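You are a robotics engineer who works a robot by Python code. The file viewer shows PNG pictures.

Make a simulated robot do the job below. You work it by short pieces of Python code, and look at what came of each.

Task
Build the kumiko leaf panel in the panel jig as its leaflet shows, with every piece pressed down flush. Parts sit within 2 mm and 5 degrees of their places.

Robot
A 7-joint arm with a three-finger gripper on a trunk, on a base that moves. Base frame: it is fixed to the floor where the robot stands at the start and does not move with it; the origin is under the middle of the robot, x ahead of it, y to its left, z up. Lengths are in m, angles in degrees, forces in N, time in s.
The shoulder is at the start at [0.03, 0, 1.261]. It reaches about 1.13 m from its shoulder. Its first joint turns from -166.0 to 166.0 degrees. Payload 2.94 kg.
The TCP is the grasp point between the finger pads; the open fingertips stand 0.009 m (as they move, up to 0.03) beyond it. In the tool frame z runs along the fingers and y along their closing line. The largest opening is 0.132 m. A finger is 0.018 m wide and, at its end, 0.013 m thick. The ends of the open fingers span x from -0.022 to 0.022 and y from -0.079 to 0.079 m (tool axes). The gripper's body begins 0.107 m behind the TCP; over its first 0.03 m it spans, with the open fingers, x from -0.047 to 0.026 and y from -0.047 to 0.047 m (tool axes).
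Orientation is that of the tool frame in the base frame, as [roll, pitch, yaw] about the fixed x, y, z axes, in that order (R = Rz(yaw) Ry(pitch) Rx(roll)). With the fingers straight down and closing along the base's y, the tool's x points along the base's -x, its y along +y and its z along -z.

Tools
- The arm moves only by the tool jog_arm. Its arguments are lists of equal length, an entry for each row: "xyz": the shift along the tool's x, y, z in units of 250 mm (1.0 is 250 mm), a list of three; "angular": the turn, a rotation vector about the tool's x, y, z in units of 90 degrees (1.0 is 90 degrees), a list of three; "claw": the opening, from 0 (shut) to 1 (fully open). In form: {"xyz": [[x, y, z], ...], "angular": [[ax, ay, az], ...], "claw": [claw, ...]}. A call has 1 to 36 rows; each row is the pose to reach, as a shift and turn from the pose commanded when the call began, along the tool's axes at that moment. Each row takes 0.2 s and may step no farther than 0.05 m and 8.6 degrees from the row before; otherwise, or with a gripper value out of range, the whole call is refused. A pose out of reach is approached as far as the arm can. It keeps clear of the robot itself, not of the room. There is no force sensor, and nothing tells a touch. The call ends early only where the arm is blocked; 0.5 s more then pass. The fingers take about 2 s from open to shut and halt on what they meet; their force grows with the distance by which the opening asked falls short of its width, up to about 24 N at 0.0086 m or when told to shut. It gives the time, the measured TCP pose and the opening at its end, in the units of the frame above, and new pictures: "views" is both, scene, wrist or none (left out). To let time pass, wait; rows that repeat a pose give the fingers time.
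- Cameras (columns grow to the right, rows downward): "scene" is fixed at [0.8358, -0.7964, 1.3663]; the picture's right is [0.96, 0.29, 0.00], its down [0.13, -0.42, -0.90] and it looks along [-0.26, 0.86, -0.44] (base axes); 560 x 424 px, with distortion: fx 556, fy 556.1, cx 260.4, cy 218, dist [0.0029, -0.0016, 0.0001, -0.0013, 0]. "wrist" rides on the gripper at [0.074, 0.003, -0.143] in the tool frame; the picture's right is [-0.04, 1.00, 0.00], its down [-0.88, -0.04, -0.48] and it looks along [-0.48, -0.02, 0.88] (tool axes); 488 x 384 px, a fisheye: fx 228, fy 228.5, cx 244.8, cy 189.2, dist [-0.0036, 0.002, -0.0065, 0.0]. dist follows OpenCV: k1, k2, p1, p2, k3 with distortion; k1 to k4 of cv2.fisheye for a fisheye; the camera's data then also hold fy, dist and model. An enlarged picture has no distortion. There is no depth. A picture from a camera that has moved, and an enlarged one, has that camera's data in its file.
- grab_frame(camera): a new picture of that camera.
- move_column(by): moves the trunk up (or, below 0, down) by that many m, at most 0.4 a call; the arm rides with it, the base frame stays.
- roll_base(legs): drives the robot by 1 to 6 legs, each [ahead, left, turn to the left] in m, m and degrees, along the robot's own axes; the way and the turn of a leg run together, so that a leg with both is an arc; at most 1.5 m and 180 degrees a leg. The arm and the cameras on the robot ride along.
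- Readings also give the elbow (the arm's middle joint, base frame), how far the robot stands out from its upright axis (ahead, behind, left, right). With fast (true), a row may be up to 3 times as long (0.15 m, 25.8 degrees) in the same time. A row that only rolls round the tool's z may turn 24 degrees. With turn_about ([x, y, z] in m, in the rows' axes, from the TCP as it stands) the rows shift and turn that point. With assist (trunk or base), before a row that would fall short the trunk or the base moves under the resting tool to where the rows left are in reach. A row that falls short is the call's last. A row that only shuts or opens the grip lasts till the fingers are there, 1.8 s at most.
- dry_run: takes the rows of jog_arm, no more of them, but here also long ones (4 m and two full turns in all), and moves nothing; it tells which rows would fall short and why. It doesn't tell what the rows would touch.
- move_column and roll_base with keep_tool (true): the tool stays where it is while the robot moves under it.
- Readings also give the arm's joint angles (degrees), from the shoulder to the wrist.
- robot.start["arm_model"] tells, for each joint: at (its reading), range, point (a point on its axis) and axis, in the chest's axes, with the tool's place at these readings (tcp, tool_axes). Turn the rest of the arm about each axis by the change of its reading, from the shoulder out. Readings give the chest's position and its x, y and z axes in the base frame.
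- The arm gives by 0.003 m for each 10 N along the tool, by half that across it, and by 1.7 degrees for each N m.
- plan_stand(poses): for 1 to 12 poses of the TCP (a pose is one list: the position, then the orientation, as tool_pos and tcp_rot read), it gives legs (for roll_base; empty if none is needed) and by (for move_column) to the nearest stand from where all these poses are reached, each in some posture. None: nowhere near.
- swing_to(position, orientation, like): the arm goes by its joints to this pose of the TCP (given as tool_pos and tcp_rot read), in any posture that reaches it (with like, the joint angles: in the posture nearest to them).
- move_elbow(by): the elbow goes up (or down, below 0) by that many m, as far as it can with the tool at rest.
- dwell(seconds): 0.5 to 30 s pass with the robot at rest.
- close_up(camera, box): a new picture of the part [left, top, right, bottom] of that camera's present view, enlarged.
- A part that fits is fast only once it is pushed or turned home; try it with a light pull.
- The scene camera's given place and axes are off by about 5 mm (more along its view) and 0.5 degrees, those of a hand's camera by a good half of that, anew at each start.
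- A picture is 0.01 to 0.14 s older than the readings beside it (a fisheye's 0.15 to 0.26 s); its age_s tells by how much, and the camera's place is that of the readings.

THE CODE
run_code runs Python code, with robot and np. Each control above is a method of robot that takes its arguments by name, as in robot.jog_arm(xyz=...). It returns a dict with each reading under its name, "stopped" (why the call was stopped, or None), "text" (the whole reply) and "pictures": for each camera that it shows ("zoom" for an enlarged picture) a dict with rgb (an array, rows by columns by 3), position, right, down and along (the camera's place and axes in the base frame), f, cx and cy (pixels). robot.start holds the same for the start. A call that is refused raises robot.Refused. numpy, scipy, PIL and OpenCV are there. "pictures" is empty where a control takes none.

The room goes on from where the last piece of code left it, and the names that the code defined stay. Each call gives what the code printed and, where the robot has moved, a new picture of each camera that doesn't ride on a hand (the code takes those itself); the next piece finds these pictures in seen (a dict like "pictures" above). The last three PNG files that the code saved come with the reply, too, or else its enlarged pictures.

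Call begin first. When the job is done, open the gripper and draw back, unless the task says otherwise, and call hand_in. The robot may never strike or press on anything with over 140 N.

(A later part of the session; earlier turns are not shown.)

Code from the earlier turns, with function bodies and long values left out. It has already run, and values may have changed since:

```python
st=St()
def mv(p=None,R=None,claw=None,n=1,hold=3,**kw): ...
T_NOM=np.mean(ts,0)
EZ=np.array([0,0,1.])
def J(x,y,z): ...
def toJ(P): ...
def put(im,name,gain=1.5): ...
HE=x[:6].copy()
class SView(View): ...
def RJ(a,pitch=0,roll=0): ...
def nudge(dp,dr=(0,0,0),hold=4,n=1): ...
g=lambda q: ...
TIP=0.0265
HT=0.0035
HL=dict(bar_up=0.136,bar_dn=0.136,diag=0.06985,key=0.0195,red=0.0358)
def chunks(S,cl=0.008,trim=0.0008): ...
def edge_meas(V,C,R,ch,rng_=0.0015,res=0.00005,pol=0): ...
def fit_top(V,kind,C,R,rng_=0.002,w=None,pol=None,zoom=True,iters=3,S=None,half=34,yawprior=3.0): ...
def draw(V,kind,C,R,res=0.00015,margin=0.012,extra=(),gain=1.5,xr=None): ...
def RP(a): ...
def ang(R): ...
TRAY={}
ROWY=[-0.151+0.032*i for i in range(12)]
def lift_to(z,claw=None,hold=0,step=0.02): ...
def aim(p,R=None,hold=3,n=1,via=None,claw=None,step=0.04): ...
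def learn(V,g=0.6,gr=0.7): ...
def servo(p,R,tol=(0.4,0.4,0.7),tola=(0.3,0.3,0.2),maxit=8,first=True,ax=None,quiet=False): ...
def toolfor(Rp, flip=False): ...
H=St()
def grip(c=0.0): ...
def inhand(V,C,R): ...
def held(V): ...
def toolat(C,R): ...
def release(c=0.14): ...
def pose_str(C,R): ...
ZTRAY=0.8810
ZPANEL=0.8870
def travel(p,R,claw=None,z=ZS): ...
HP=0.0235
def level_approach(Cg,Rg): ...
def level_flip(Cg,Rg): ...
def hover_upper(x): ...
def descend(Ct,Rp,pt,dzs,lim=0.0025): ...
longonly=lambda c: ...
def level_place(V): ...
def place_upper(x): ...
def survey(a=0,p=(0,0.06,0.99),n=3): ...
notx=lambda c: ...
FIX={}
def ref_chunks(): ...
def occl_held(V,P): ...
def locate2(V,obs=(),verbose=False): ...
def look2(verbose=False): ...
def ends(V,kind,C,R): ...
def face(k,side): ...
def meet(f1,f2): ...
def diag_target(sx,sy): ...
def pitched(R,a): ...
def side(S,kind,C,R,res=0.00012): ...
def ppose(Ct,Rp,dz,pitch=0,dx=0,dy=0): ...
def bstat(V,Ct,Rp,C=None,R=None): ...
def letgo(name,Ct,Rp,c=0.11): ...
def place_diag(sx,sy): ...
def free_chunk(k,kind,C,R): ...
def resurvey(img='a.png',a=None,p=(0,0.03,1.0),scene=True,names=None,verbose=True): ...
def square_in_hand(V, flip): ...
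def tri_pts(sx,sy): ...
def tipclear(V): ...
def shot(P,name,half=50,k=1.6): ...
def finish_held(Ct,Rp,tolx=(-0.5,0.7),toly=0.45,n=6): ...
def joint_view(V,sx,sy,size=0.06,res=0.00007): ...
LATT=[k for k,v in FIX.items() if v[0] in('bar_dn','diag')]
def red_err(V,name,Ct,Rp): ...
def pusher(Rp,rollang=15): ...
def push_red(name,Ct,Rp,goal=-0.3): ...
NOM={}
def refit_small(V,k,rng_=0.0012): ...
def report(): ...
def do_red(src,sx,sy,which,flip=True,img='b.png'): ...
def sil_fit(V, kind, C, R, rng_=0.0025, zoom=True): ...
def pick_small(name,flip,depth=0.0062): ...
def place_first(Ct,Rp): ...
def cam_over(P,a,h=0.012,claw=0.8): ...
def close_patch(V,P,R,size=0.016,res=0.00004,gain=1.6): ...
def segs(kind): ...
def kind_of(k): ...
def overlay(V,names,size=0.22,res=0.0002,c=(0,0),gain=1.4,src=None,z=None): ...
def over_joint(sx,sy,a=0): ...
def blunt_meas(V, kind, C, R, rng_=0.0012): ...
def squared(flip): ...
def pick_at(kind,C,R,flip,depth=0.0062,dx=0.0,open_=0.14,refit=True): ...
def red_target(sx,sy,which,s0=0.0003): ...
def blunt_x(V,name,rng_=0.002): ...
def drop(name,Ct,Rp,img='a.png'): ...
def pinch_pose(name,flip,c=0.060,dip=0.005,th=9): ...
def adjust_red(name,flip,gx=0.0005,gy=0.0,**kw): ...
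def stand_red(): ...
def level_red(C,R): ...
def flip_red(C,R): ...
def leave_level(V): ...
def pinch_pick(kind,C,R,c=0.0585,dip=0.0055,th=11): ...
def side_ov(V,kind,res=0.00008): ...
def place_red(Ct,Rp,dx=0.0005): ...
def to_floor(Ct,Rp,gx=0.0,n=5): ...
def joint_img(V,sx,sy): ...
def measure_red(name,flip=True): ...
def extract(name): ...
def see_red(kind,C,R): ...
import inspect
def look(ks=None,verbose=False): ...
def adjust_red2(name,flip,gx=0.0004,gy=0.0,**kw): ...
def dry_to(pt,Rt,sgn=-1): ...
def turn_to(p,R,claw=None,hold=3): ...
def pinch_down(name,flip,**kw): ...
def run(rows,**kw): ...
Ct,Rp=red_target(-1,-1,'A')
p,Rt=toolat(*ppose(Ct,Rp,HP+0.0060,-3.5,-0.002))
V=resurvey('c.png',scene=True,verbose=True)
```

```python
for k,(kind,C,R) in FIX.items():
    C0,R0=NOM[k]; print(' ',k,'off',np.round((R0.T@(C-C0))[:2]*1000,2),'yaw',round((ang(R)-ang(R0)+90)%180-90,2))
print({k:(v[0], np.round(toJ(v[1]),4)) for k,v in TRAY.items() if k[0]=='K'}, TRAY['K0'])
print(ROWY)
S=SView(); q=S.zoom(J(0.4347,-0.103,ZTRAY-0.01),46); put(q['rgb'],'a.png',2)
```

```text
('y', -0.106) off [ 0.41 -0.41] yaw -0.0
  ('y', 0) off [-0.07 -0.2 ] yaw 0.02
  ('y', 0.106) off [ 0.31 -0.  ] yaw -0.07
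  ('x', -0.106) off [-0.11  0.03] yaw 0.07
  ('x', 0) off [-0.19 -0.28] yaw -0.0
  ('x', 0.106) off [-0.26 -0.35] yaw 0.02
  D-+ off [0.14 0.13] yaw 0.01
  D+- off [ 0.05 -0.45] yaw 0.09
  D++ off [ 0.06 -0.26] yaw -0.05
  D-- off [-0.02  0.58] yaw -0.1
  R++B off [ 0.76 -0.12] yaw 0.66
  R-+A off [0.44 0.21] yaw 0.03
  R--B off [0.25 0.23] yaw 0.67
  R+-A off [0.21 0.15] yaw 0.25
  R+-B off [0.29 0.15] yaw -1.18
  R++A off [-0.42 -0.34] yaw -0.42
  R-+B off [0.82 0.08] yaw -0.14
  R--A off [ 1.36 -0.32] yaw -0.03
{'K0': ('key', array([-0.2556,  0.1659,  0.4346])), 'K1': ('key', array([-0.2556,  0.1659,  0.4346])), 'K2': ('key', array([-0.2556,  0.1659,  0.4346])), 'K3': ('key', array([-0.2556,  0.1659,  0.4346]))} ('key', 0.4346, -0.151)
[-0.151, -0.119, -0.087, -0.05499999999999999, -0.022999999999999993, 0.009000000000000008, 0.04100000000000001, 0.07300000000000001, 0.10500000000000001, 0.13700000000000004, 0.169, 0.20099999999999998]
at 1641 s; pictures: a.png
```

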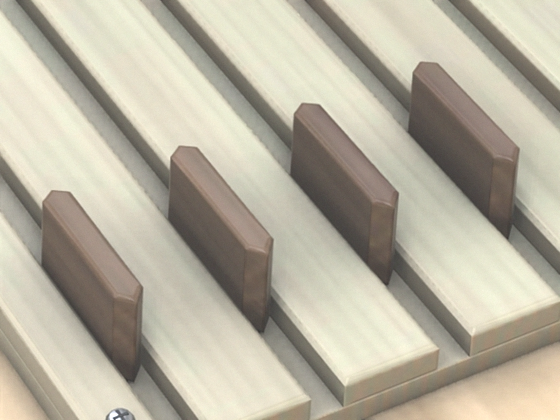

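```python
Ck=J(0.4347,ROWY[0],ZTRAY); Rk=RP(0)
V=cam_over(Ck,-90,0.015,0.6); learn(V,0.8,0.7); print(V.ok,st.last['joint angles'])
V.zoom(Ck,34)
C2,R2,info=fit_top(V,'key',Ck-EZ*0.0006,Rk); print(pose_str(C2,R2),info)
put(draw(V,'key',C2,R2,res=0.00006),'c.png',1)
```

```text
1 [25.4, 61.8, 11.5, 53.1, 0.2, 53.2, 20.0]
[ 434.94 -150.82  880.4 ] yaw 0.00 pitch 0.00 {'n': 12, 'inl': 12, 'rx': [-0.04, -0.04, 0.14, 0.08], 'dw': np.float64(0.12)}
at 1647 s; pictures: scene, c.png
```

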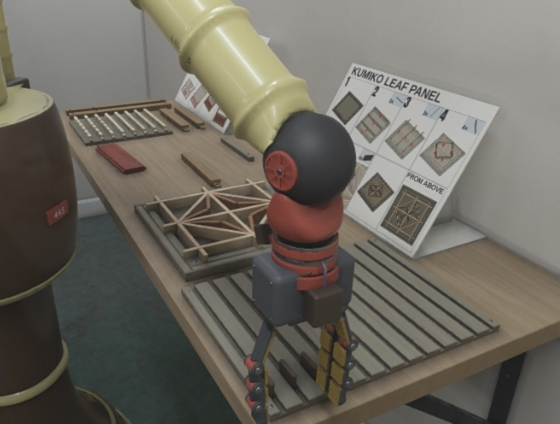

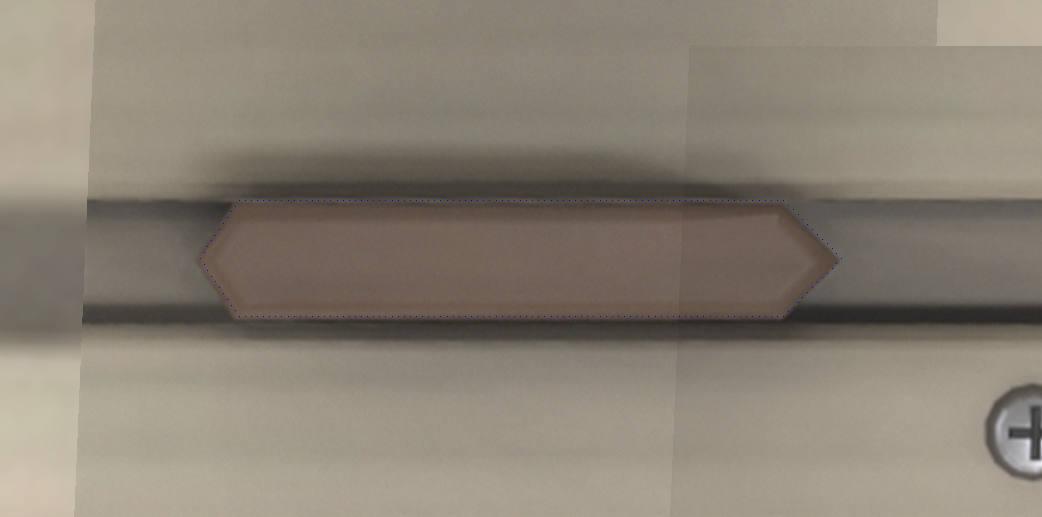

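```python
def pick_key(C,R,flip,depth=0.006):
    Rt=toolfor(R,flip); pt=C+Rt[:,1]*(-H.y0)+EZ*(TIP-depth)
    travel(pt,Rt,0.13,z=0.94)
    V=servo(pt+EZ*(depth+0.006),Rt,tol=(2,1.5,2),tola=(0.6,0.4,0.6),maxit=3,quiet=True)
    V=servo(pt,Rt,tol=(0.9,0.8,0.6),tola=(0.6,0.4,0.6),maxit=6,quiet=True); print(' pick error',np.round(R.T@(V.tp-pt)*1000,2),V.ok)
    w=grip(); assert 0.005<w<0.009
    V=look(); inhand(V,C,R); H.kind='key'; squared(flip)
    lift_to(st.p[2]+0.028,step=0.008,hold=3); V=look(); C,R=held(V)
    print(' in hand',np.round(H.t*1000,2),'w',st.last['gripper_width'],V.ok)
    V.zoom(C,26); put(draw(V,'key',C-R[:,2]*0.0006,R,res=0.00006),'c.png',1); put(side_ov(V,'key'),'b.png',1.5)
    return V
V=pick_key(C2+EZ*0.0006,RP(0),True)
```

```text
no screws
 pick error [-0.68 -0.43  0.32] 1
no screws
 in hand [-0.21 -0.07 21.03] w 0.0068 1
at 1656 s; pictures: scene, c.png, b.png
```

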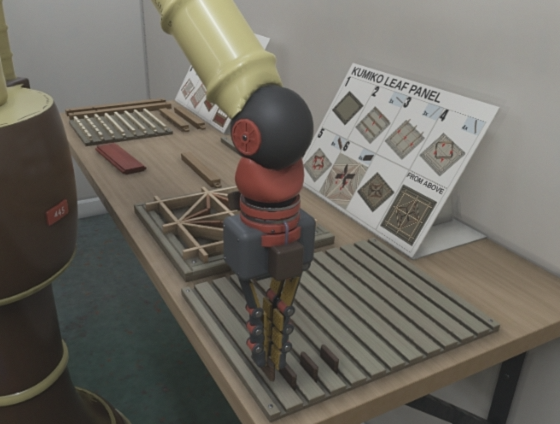

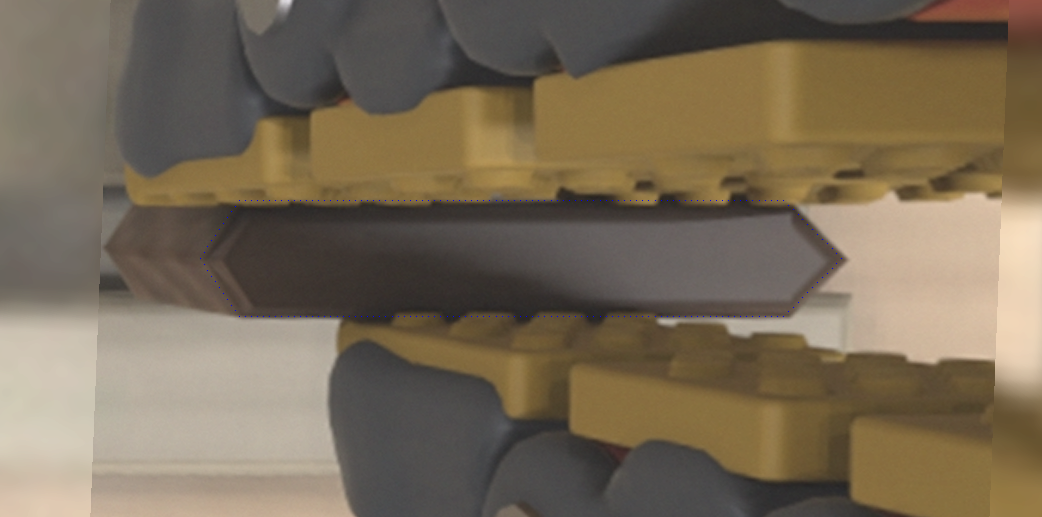

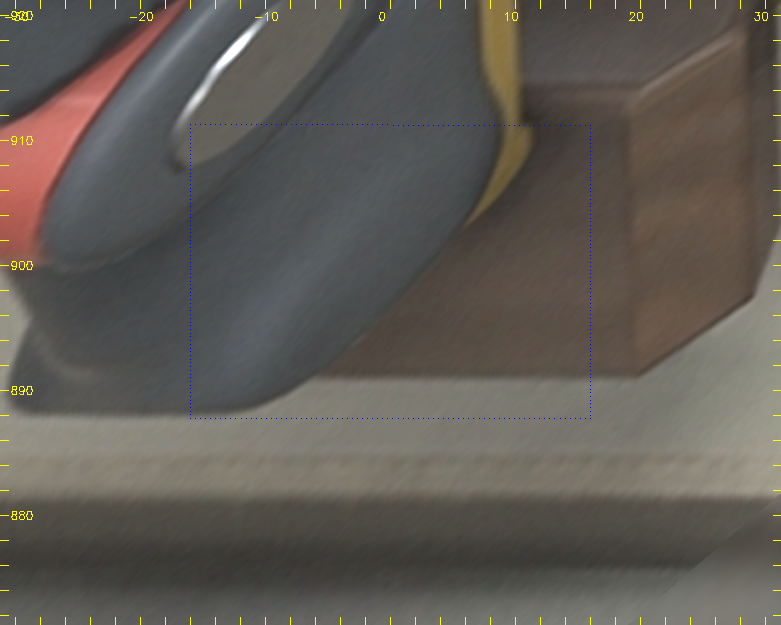

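```python
def key_target(sx,sy):
    n='+-'[sx<0]+'+-'[sy<0]; O,A,B,I=tri_pts(sx,sy); C0,R0=NOM['K'+n]
    # the notch: where the two key faces of the reds meet
    L=[]
    for w in 'AB':
        kind,C,R=FIX['R'+n+w]; P=C-R[:,0]*HL[kind]; s=-1 if kind=='red' else 1
        Q=C+R[:,0]*(-HL[kind]+0.00234)+R[:,1]*s*HT; L.append((P,Q))
    M=np.array([(L[0][1]-L[0][0])[:2],-(L[1][1]-L[1][0])[:2]]).T; t=np.linalg.solve(M,(L[1][0]-L[0][0])[:2]); N=L[0][0]+t[0]*(L[0][1]-L[0][0])
    O=np.array([O[0],O[1],ZPANEL]); N[2]=ZPANEL
    print('corner vs nominal tip',np.round(R0.T@(O-C0-R0[:,0]*HL['key'])*1000,2),'notch vs nominal end',np.round(R0.T@(N-C0+R0[:,0]*HL['key'])*1000,2),'room',round(np.linalg.norm(O-N)*1000,2))
    return O,N
for s in ((-1,-1),(1,-1),(-1,1),(1,1)): key_target(*s)
Ct,Rp=NOM['K--']
p,Rt=toolat(*ppose(Ct,Rp,HP+0.006)); travel(p,Rt)
V=servo(p,Rt,tol=(1.0,0.7,1.0),tola=(0.4,0.4,0.35),maxit=5); C,R=held(V)
V.zoom(C,26); put(draw(V,'key',C-R[:,2]*0.0006,R,res=0.00006),'c.png',1); put(side_ov(V,'key',0.00006),'b.png',1.5)
```

```text
corner vs nominal tip [ 0.31 -0.34  0.  ] notch vs nominal end [-1.32 -1.09  0.  ] room 40.14
corner vs nominal tip [-0.08 -0.05  0.  ] notch vs nominal end [-0.43  0.4   0.  ] room 38.85
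corner vs nominal tip [0.6  0.05 0.  ] notch vs nominal end [-1.12 -0.1   0.  ] room 40.22
corner vs nominal tip [0.21 0.34 0.  ] notch vs nominal end [-0.5   0.57  0.  ] room 39.21
  servo 0 103/112 [ 2.89  0.87 -1.1 ] [ 0.07 -0.   -0.01]
  servo 1 102/109 [-0.87 -0.55  0.04] [ 0.08 -0.01  0.01]
at 1662 s; pictures: scene, c.png, b.png
```

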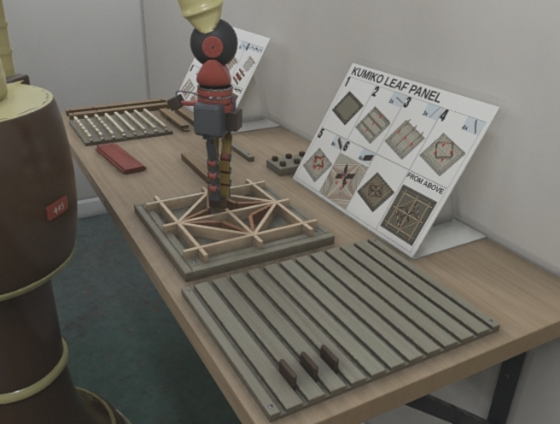

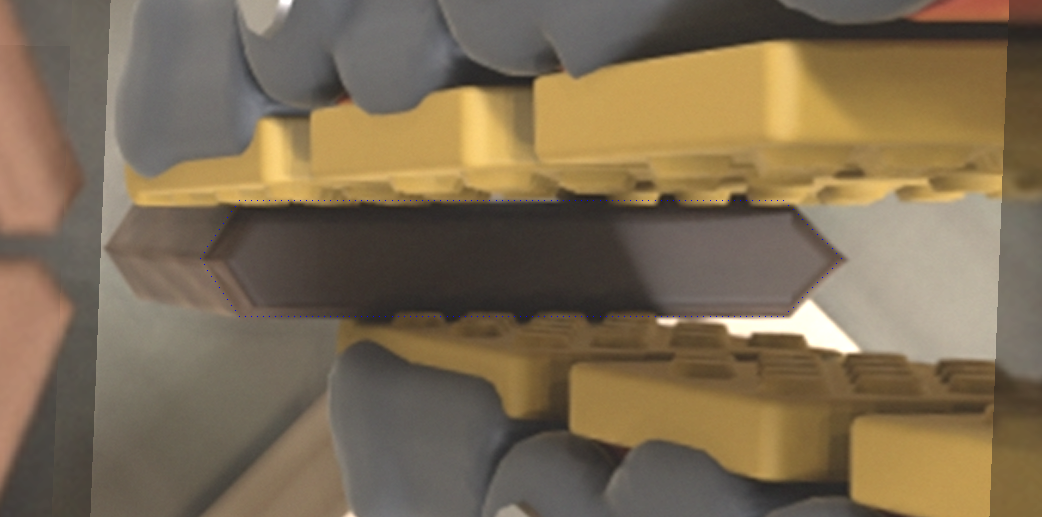

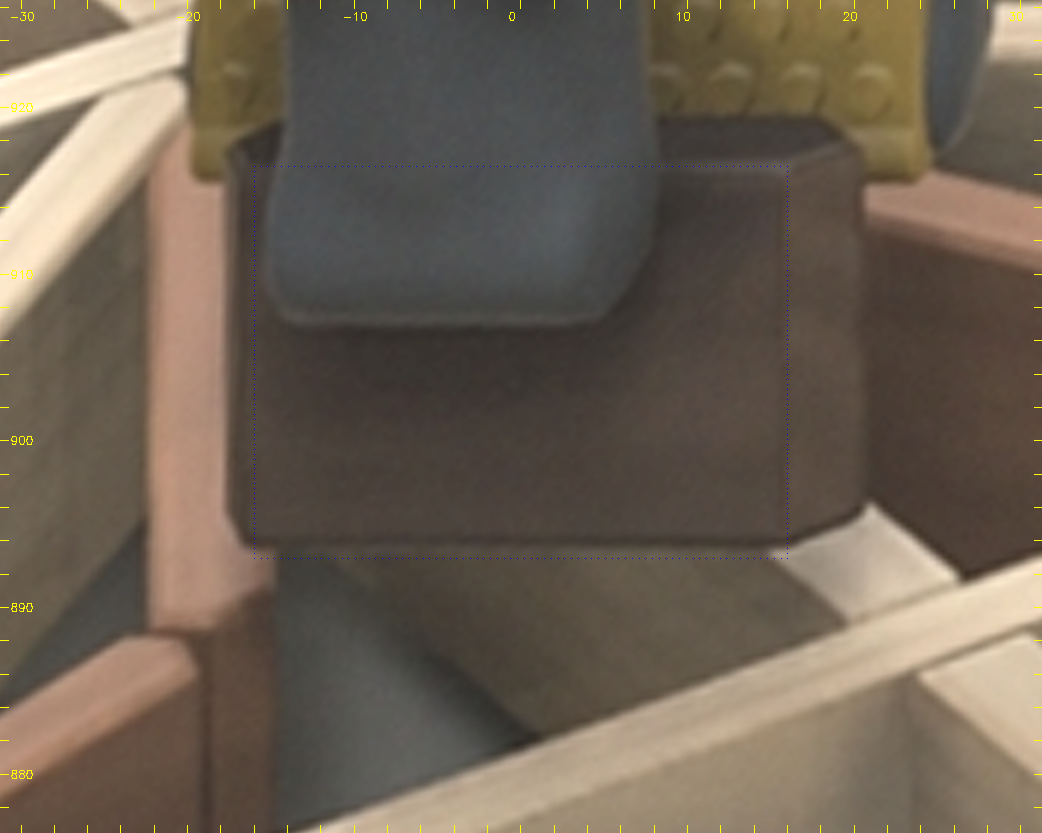

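```python
def key_inhand(V):
    C,R=held(V); V.zoom(C,26)
    ch=[c for c in chunks(segs('key'),cl=0.02,trim=0.001) if (c[2][0]>0.3 if (V.o-C)@R[:,0]<0 else c[2][0]<-0.3)]; d=0
    for it in range(2):
        M=edge_meas(V,C-R[:,2]*0.0008+R[:,0]*d,R,ch,0.0012 if it==0 else 0.0006,pol=0); ds=np.array([m[0]/c[2][0] for c,m in zip(ch,M)]); d+=ds.mean()
    print('  key shift in hand',round(d*1000,2),np.round(ds*1000,2),np.round(M[:,1],1))
    if abs(d)<0.0015: inhand(V,C+R[:,0]*d,R)
    C,R=held(V); put(draw(V,'key',C-R[:,2]*0.0008,R,res=0.00006),'c.png',1)
def key_goal(sx,sy,f=0.7):
    n='+-'[sx<0]+'+-'[sy<0]; C0,R0=NOM['K'+n]; O,N=key_target(sx,sy)
    o=R0.T@(O-C0); nn=R0.T@(N-C0); yaw=f*np.degrees(np.arctan2(o[1]-nn[1],o[0]-nn[0]))
    c=(o+nn)/2; c[1]*=0.85
    return C0+R0@c, RP(ang(R0)+yaw)
def place_key(Ct,Rp,dx=0.0003,PI=-6):
    p,Rt=toolat(*ppose(Ct,Rp,HP+0.0060,PI,-0.002))
    if np.linalg.norm(st.p-st.off-p)>0.02: travel(p,Rt)
    V=servo(p,Rt,tol=(1.0,0.7,1.0),tola=(0.4,0.5,0.4),maxit=5,quiet=True)
    p,Rt=toolat(*ppose(Ct,Rp,HP-0.0003,PI,-0.0022)); aim(p,n=3); V=look(); e=bstat(V,Ct,Rp); learn(V,0.4,0)
    dy=0
    for tr in range(3):
        for i in range(6):
            p,Rt=toolat(*ppose(Ct,Rp,HP-0.0003,PI,dx,dy)); aim(p,Rt if tr and not i else None,n=2); V=look(); e=bstat(V,Ct,Rp)
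            if e[1][0]>-0.15 and abs(e[0][1])<0.5: break
            if e[1][0]<=-0.15: dx+=0.0001-0.7*e[1][0]/1000
            if abs(e[0][1])>=0.5: dy-=0.6*e[0][1]/1000
        p,Rt=toolat(*ppose(Ct,Rp,HP-0.0038,0,dx,dy)); aim(p,Rt,n=4); V=look(); e=bstat(V,Ct,Rp)
        if e[0][2]<-2.2 and e[1][2]<-2.2: break
        dx+=0.0004
    put(side_ov(V,'key',0.00006),'a.png',1.5)
    assert e[0][2]<-2 and e[1][2]<-2
    learn(V,0.4,0)
    return V
key_inhand(V)
Ct,Rp=key_goal(-1,-1); print(pose_str(Ct,Rp))
V=place_key(Ct,Rp)
```

```text
key shift in hand 0.35 [-0.03 -0.03] [ 9.9 10.1]
corner vs nominal tip [ 0.31 -0.34  0.  ] notch vs nominal end [-1.32 -1.09  0.  ] room 40.14
[-17.22 -18.08 887.  ] yaw 45.75 pitch 0.00
  feet -x [-1.63  0.39  2.66] +x [-1.83  0.34 -1.32] load [-0.4 -0.3 -1. ] 100/108
  feet -x [ 0.58 -0.5   1.36] +x [ 0.38 -0.52 -2.59] load [-0.1  0.6  0.3] 93/107
  feet -x [ 1.04 -0.09 -4.47] +x [ 1.04 -0.08 -4.64] load [-0.9  0.   0.8] 87/104
at 1668 s; pictures: scene, c.png, a.png
```

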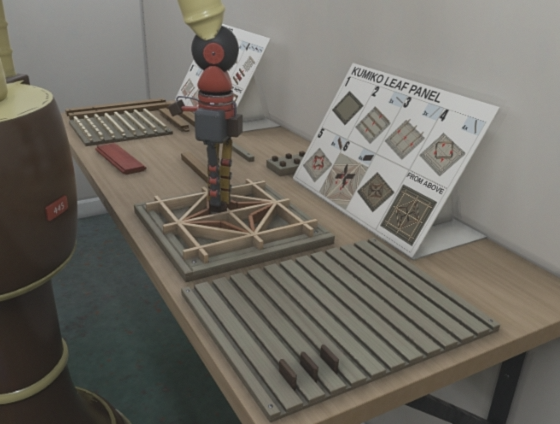

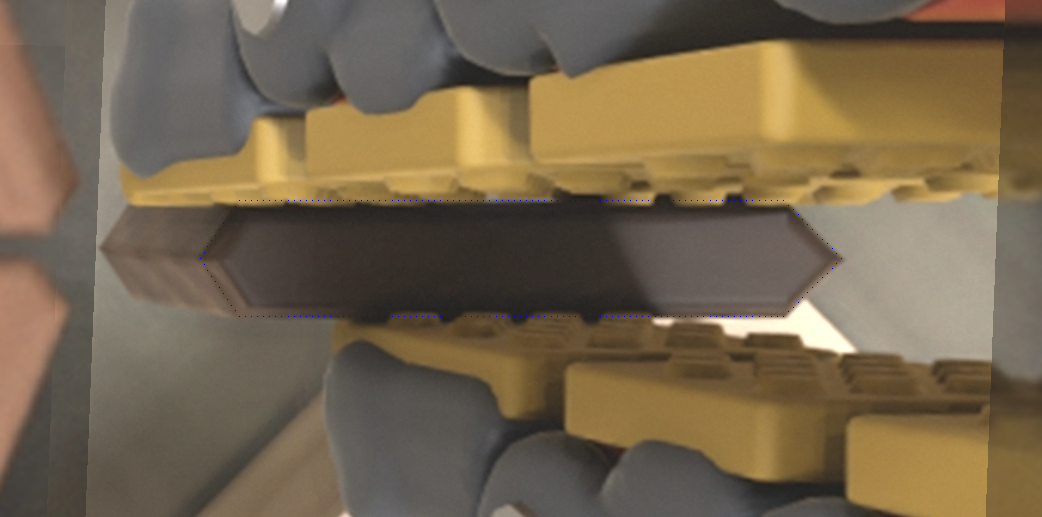

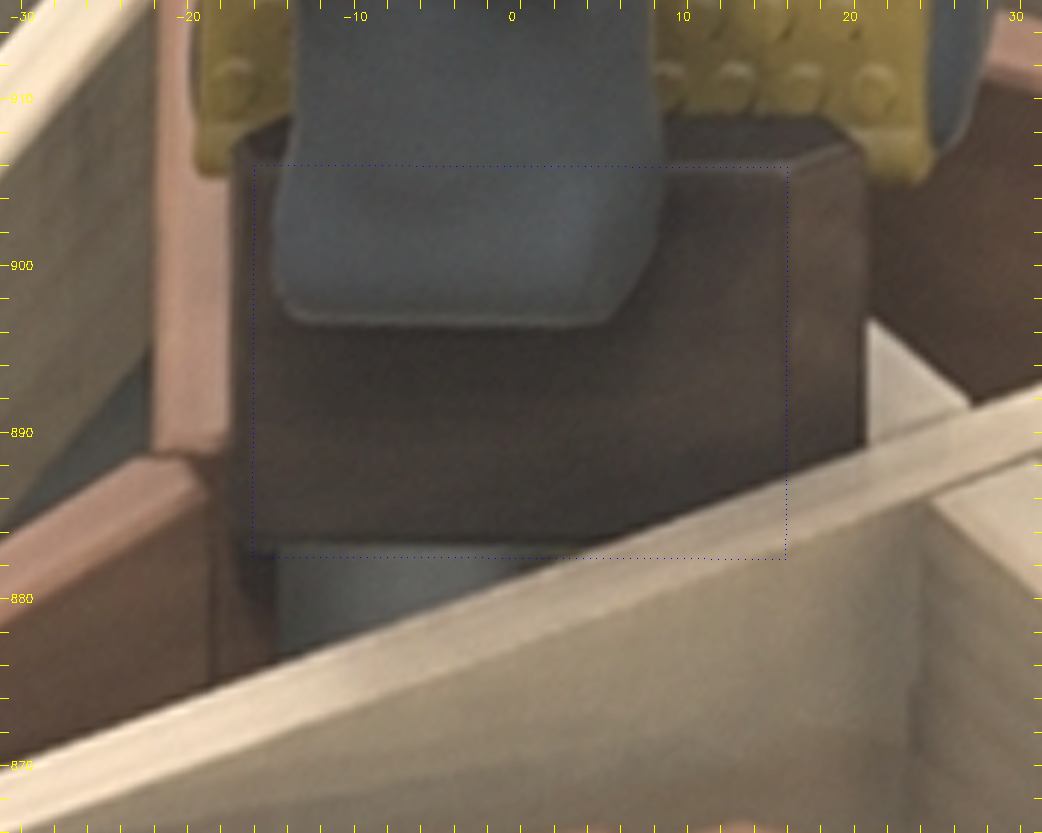

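```python
def key_meas(V,name,z=None):
    kind,C,R=FIX[name]; V.zoom(C,30); C2,R2,info=fit_top(V,'key',C-EZ*0.0008,R,rng_=0.0015)
    C2=C2+EZ*0.0008; FIX[name]=(kind,C2,RP(ang(R2))); C0,R0=NOM[name]
    print('  ',name,'off nominal',np.round(R0.T@(C2-C0)*1000,2)[:2],'yaw',round((ang(R2)-ang(R0)+180)%360-180,2),info)
def drop_key(name,Ct,Rp,img='a.png'):
    release(0.085); H.kind=None
    nudge(EZ*0.012,n=2,hold=0); nudge(EZ*0.01,hold=0); FIX[name]=('key',Ct,Rp)
    Rt=st.roff.T@st.R; o=Rt@(T_NOM+HE[:3]); aim(np.array([Ct[0]-o[0],Ct[1]-o[1],ZPANEL+TIP+0.024]),claw=0.6,hold=4)
    V=look(); learn(V,0.5,0); key_meas(V,name); kind,C,R=FIX[name]; S=SView(); S.zoom(C,46)
    put(np.vstack([draw(V,kind,C-EZ*0.0008,R,res=0.00007,margin=0.012),draw(S,kind,C,R,res=0.00007,margin=0.012)]),img,1)
    q=S.zoom(C,36); put(q['rgb'],'b.png',1.6)
    return V
V=finish_held(Ct,Rp)
V=drop_key('K--',Ct,Rp)
```

```text
feet -x [ -0.41  -1.28 -16.21] +x [ -0.41  -1.24 -16.37] load [ 0.2  1.3 -0.1] 87/98
   tips above 1.75
  feet -x [  0.06  -0.31 -16.53] +x [  0.06  -0.28 -16.65] load [0.1 1.  0.1] 95/99
   tips above 1.45
   K-- off nominal [-1.57 -0.83] yaw 2.36 {'n': 12, 'inl': 8, 'rx': [-0.03, -0.71, -0.25, -0.42], 'dw': np.float64(-0.19)}
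at 1675 s; pictures: scene, a.png, b.png
```

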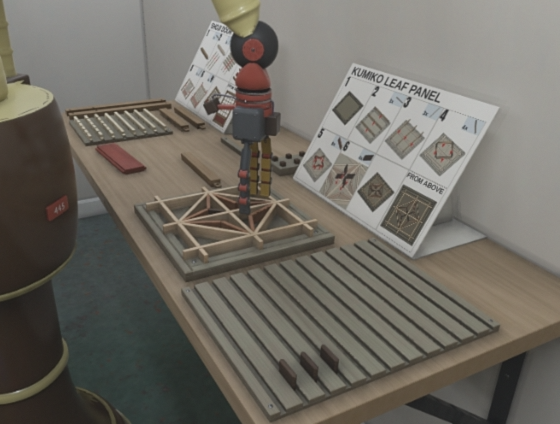

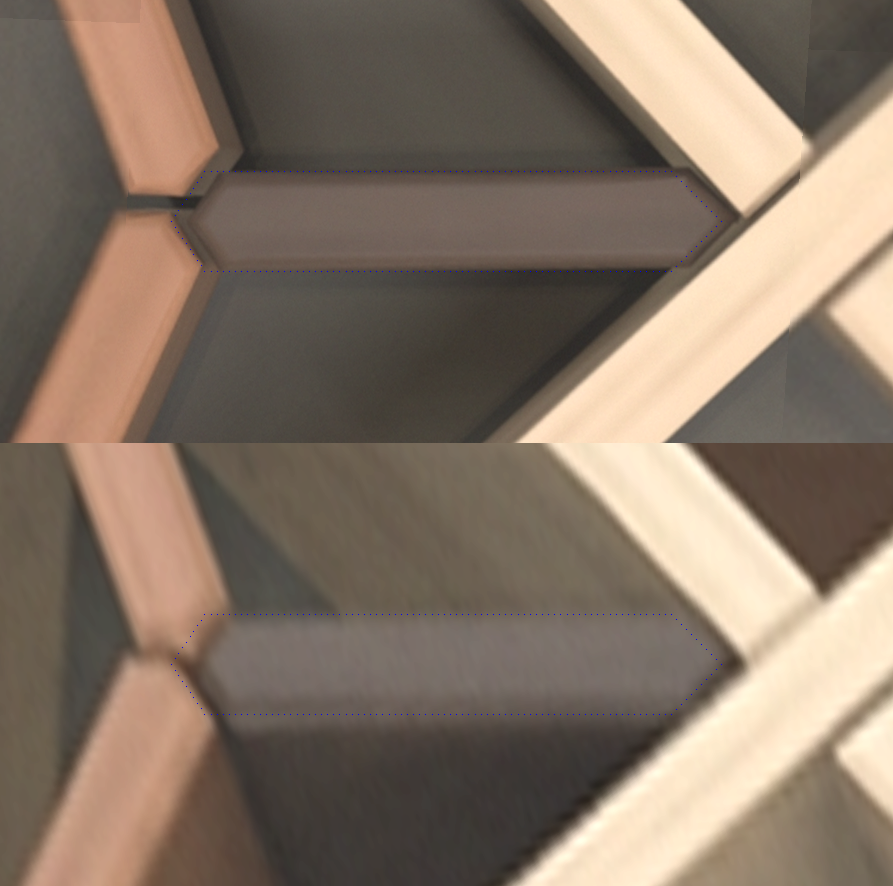

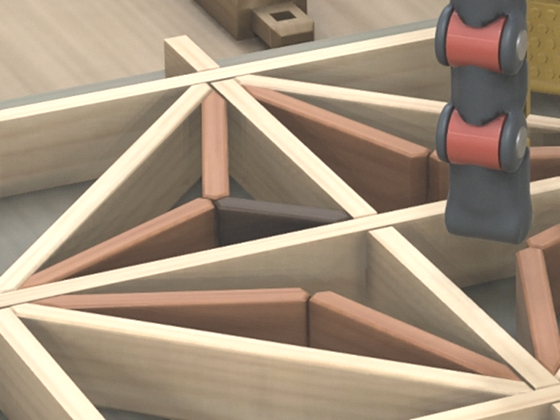

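```python
def key_img(V,sx,sy,res=0.00005):
    n='+-'[sx<0]+'+-'[sy<0]; V.zoom(J(sx*0.027,sy*0.027,ZPANEL),24); V.zoom(J(sx*0.008,sy*0.008,ZPANEL),24)
    return overlay(V,['R'+n+'A','R'+n+'B','K'+n,('x',0),('y',0)],size=0.048,res=res,c=(sx*0.018,sy*0.018),src=NOM,z=ZPANEL-0.0007,gain=1.7)
put(key_img(V,-1,-1),'a.png',1)
blunt_x(V,'R--A'); blunt_x(V,'R--B')
```

```text
R--A blunt end off nominal [ 1.48 -0.96] yaw 0.68 [ 0.08 -0.01] [4.7 6.8]
   R--B blunt end off nominal [0.13 0.43] yaw 0.04 [0.1 0. ] [ 7.2 12.2]
at 1675 s; pictures: a.png
```

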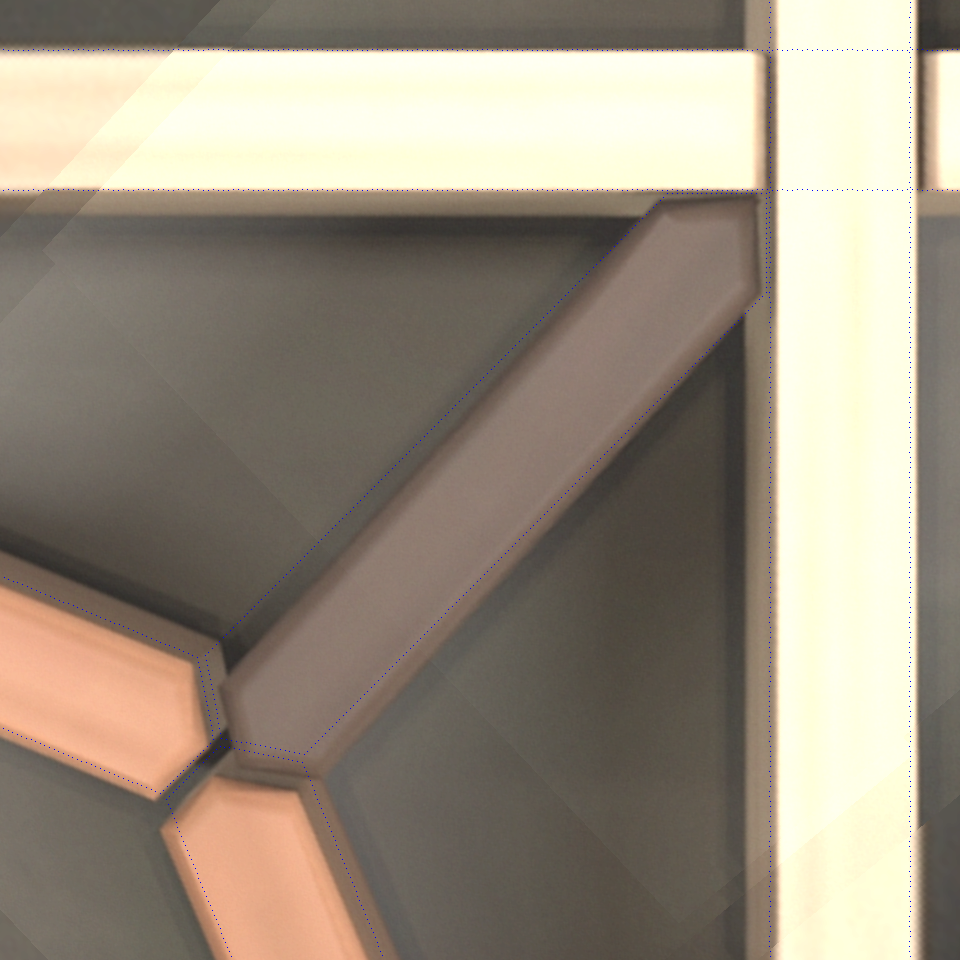

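```python
C0,R0=NOM['K--']; FIX['K--']=('key',C0+R0@np.array([-0.0003,-0.00075,0]),RP(ang(R0)+2.1))
lift_to(0.965); travel(J(-0.02,-0.05,0.96),RJ(-190),0.082)
V=measure_red('R--A',True) if False else None
pt,Rt=pinch_pose('R--A',True,c=0.0472,dip=0.0008,th=20)
aim(np.array([pt[0],pt[1],0.955]),Rt,hold=1); print(st.last['joint angles'])
V=servo(pt+EZ*0.0115,Rt,tol=(0.8,0.5,0.8),tola=(0.5,0.6,0.5),maxit=6); print(st.last['joint angles'])
S=SView(); q=S.zoom(FIX['R--A'][1]-FIX['R--A'][2][:,0]*0.015,40); put(q['rgb'],'a.png',1.6)
q=V.zoom(FIX['R--A'][1]-FIX['R--A'][2][:,0]*0.018,44); put(q['rgb'],'b.png',1.6)
```

```text
[-24.5, 22.7, 34.7, 101.0, -22.3, 38.4, 156.2]
  servo 0 86/109 [-1.95 -2.51 -1.53] [-0.2   0.05 -0.21]
  servo 1 84/110 [-0.77  0.72  0.93] [-0.15  0.03 -0.21]
  servo 2 85/110 [-0.56  0.45  1.36] [-0.15  0.03 -0.22]
  servo 3 86/110 [-0.2   0.72  0.98] [-0.15  0.02 -0.22]
  servo 4 86/110 [-0.32  0.29  0.79] [-0.15  0.02 -0.22]
[-24.6, 26.0, 36.4, 98.7, -23.6, 35.8, 158.1]
at 1688 s; pictures: scene, a.png, b.png
```

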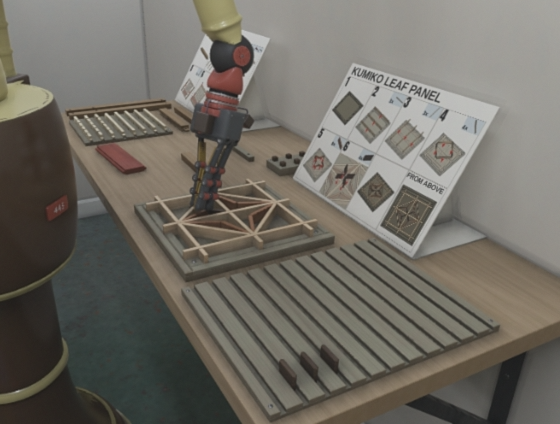

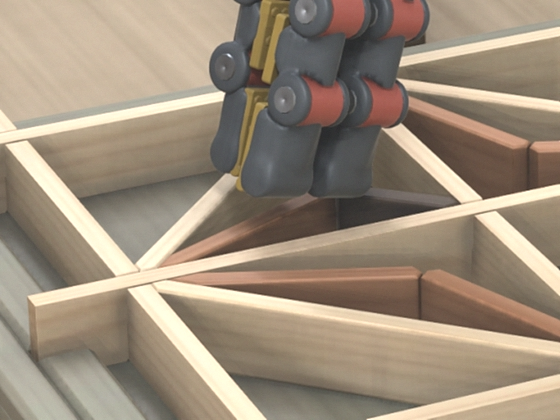

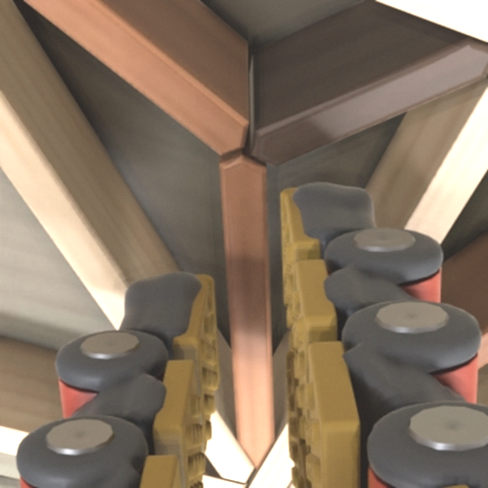

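```python
for dz in (0.006,0.003,0.0):
    aim(pt+EZ*dz,n=2); V=look(); e=FIX['R--A'][2].T@(V.tp-pt-EZ*dz)*1000; print('  error',np.round(e,2),V.ok)
    if e[2]>2.0: aim(pt+EZ*0.010,n=2); break
    learn(V,0.3,0)
S=SView(); q=S.zoom(FIX['R--A'][1]-FIX['R--A'][2][:,0]*0.015,40); put(q['rgb'],'a.png',1.6)
q=V.zoom(FIX['R--A'][1]-FIX['R--A'][2][:,0]*0.018,44); put(q['rgb'],'b.png',1.6)
```

```text
error [ 0.83  1.08 -1.14] 78/102
  error [ 0.7  -0.05  0.14] 78/102
  error [0.64 0.7  0.01] 77/98
at 1691 s; pictures: scene, a.png, b.png
```

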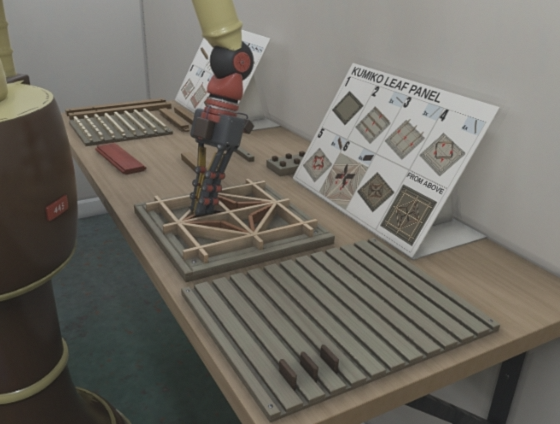

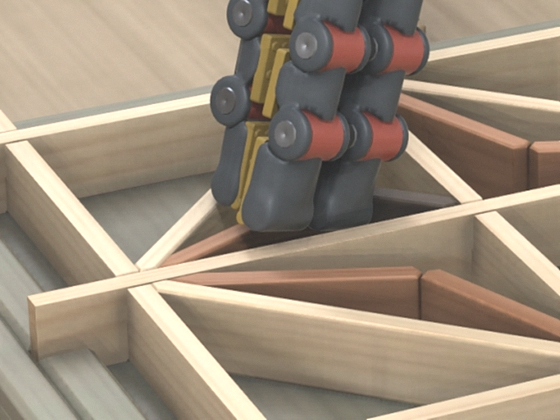

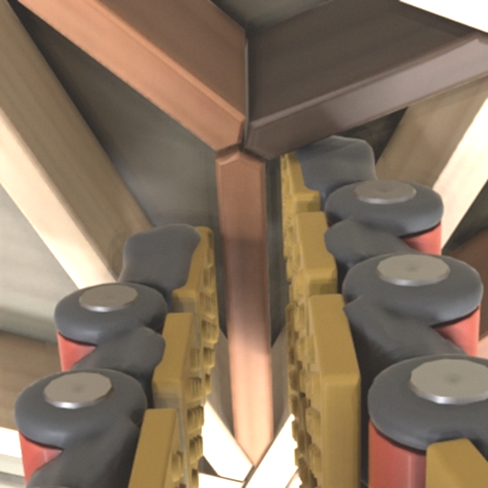

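```python
name='R--A'; kind,C,R=FIX[name]; C0,R0=NOM[name]
w=grip(0.032); V=look(); inhand(V,C,R); H.kind=kind; squared(True); learn(V,0.6,0.6); print('  w',w)
Ct_=C0+R0[:,0]*0.0004; Bt=Ct_-R0[:,0]*HL[kind]; z=V.tp[2]
for i in range(5):
    Cc,Rc=held(V); B=Cc-Rc[:,0]*HL[kind]; eb=R0.T@(B-Bt)*1000; ya=(ang(Rc)-ang(R0)+180)%360-180; print('  blunt end vs goal',np.round(eb,2),round(ya,2),V.ok)
    if abs(eb[0])<0.4 and abs(eb[1])<0.45: break
    p=V.tp-0.8*(B-Bt); p[2]=z
    aim(p,n=2); V=look(); learn(V,0.3,0)
q=V.zoom(FIX['R--A'][1]-FIX['R--A'][2][:,0]*0.018,44); put(q['rgb'],'b.png',1.6)
put(key_img(V,-1,-1),'a.png',1)
```

```text
w 0.0074
  blunt end vs goal [ 1.08 -1.21 -0.  ] 1.0 80/103
  blunt end vs goal [ 0.44 -0.16  0.47] 0.91 76/103
  blunt end vs goal [-0.19 -0.3  -0.12] 0.98 81/103
at 1695 s; pictures: scene, b.png, a.png
```

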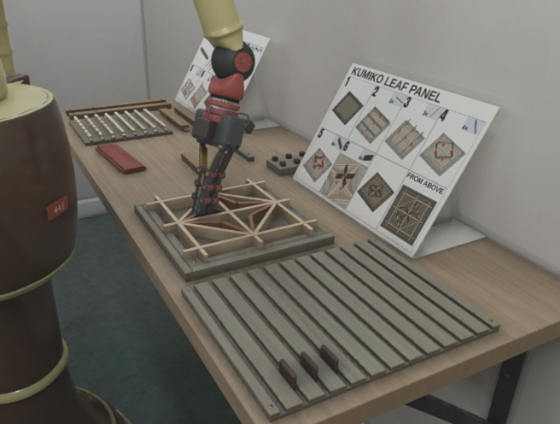

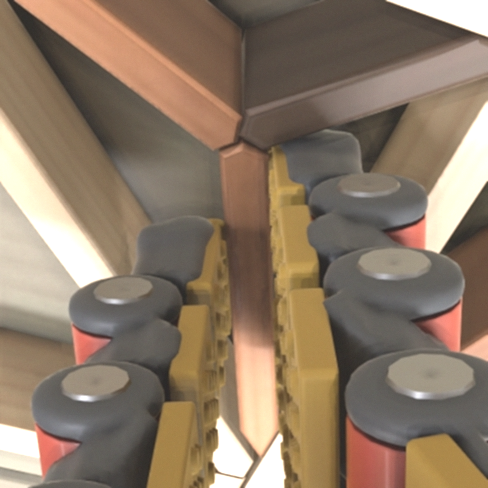

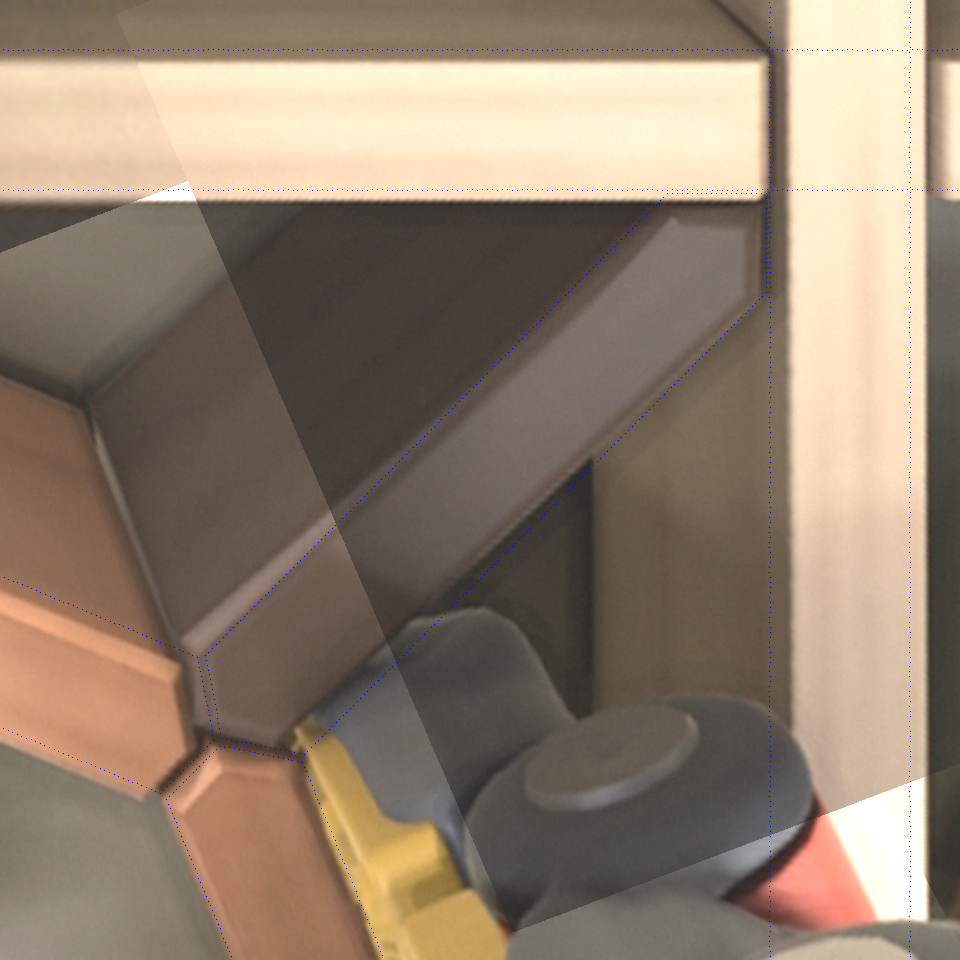

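```python
Cc,Rc=held(V); Cc=Cc.copy(); Cc[2]=ZPANEL
release(0.075); H.kind=None; nudge(EZ*0.012,n=2,hold=0); nudge(EZ*0.02,hold=0); FIX['R--A']=('redf',Cc,RP(ang(Rc)))
lift_to(0.965); mv(None,st.roff@RJ(-190),hold=0)
def cell(sx,sy,a=0):
    n='+-'[sx<0]+'+-'[sy<0]; V=cam_over(J(sx*0.024,sy*0.024,ZPANEL),a,0.02,0.8); learn(V,0.7,0.7)
    blunt_x(V,'R'+n+'A'); blunt_x(V,'R'+n+'B'); put(key_img(V,sx,sy),'a.png',1); print(V.ok); return V
V=cell(-1,-1)
```

```text
R--A blunt end off nominal [-0.12 -0.64] yaw 0.75 [0.19 0.02] [5.1 6.3]
   R--B blunt end off nominal [0.93 1.35] yaw -0.81 [ 0.01 -0.08] [5.9 6.2]
110/124
at 1708 s; pictures: scene, a.png
```

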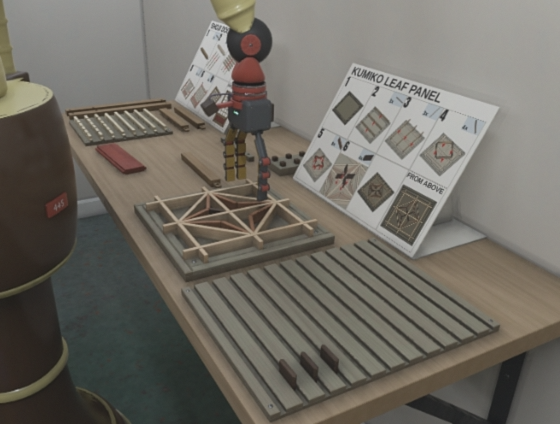

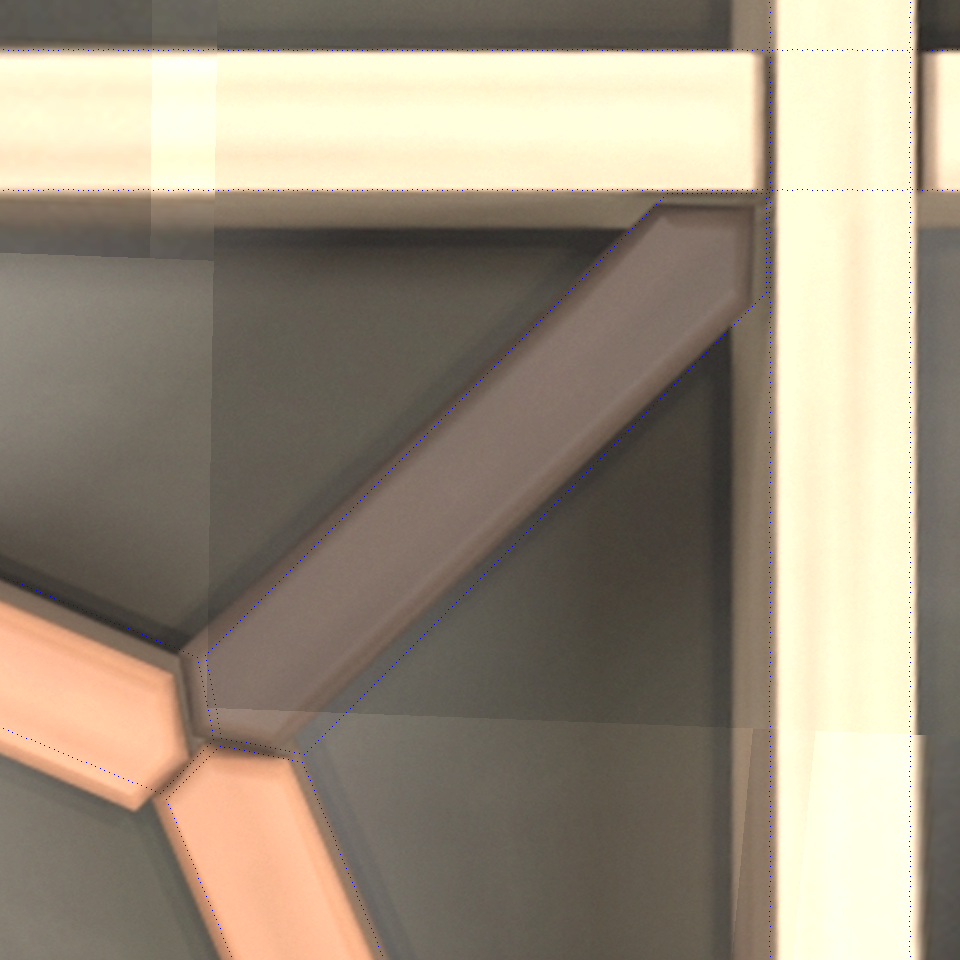

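```python
FIX['K--']=('key',NOM['K--'][0]+NOM['K--'][1]@np.array([-0.0007,0.0006,0]),RP(45-1.5))
V=resurvey('c.png',scene=False,names=LATT,verbose=False)
V=cell(1,-1); key_target(1,-1)
def see_key(i,a=-90):
    Ck=J(0.4347,ROWY[i],ZTRAY); V=cam_over(Ck,a,0.015,0.6); learn(V,0.8,0.7); V.zoom(Ck,34)
    C2,R2,info=fit_top(V,'key',Ck-EZ*0.0006,RP(0)); print(pose_str(C2,R2),info,V.ok); put(draw(V,'key',C2,R2,res=0.00006),'c.png',1)
    return C2+EZ*0.0006
Ck=see_key(1)
```

```text
R+-A blunt end off nominal [0.19 0.23] yaw 0.19 [-0.02 -0.  ] [4.9 5.8]
   R+-B blunt end off nominal [0.55 0.85] yaw -1.04 [ 0.02 -0.2 ] [4.6 4.1]
115/117
corner vs nominal tip [ 0.23 -0.39  0.  ] notch vs nominal end [-0.63  0.29  0.  ] room 39.37
[ 434.93 -119.05  880.4 ] yaw -0.04 pitch 0.00 {'n': 12, 'inl': 11, 'rx': [0.11, 0.08, 0.09, 0.21], 'dw': np.float64(-0.05)} 1
at 1721 s; pictures: scene, a.png, c.png
```

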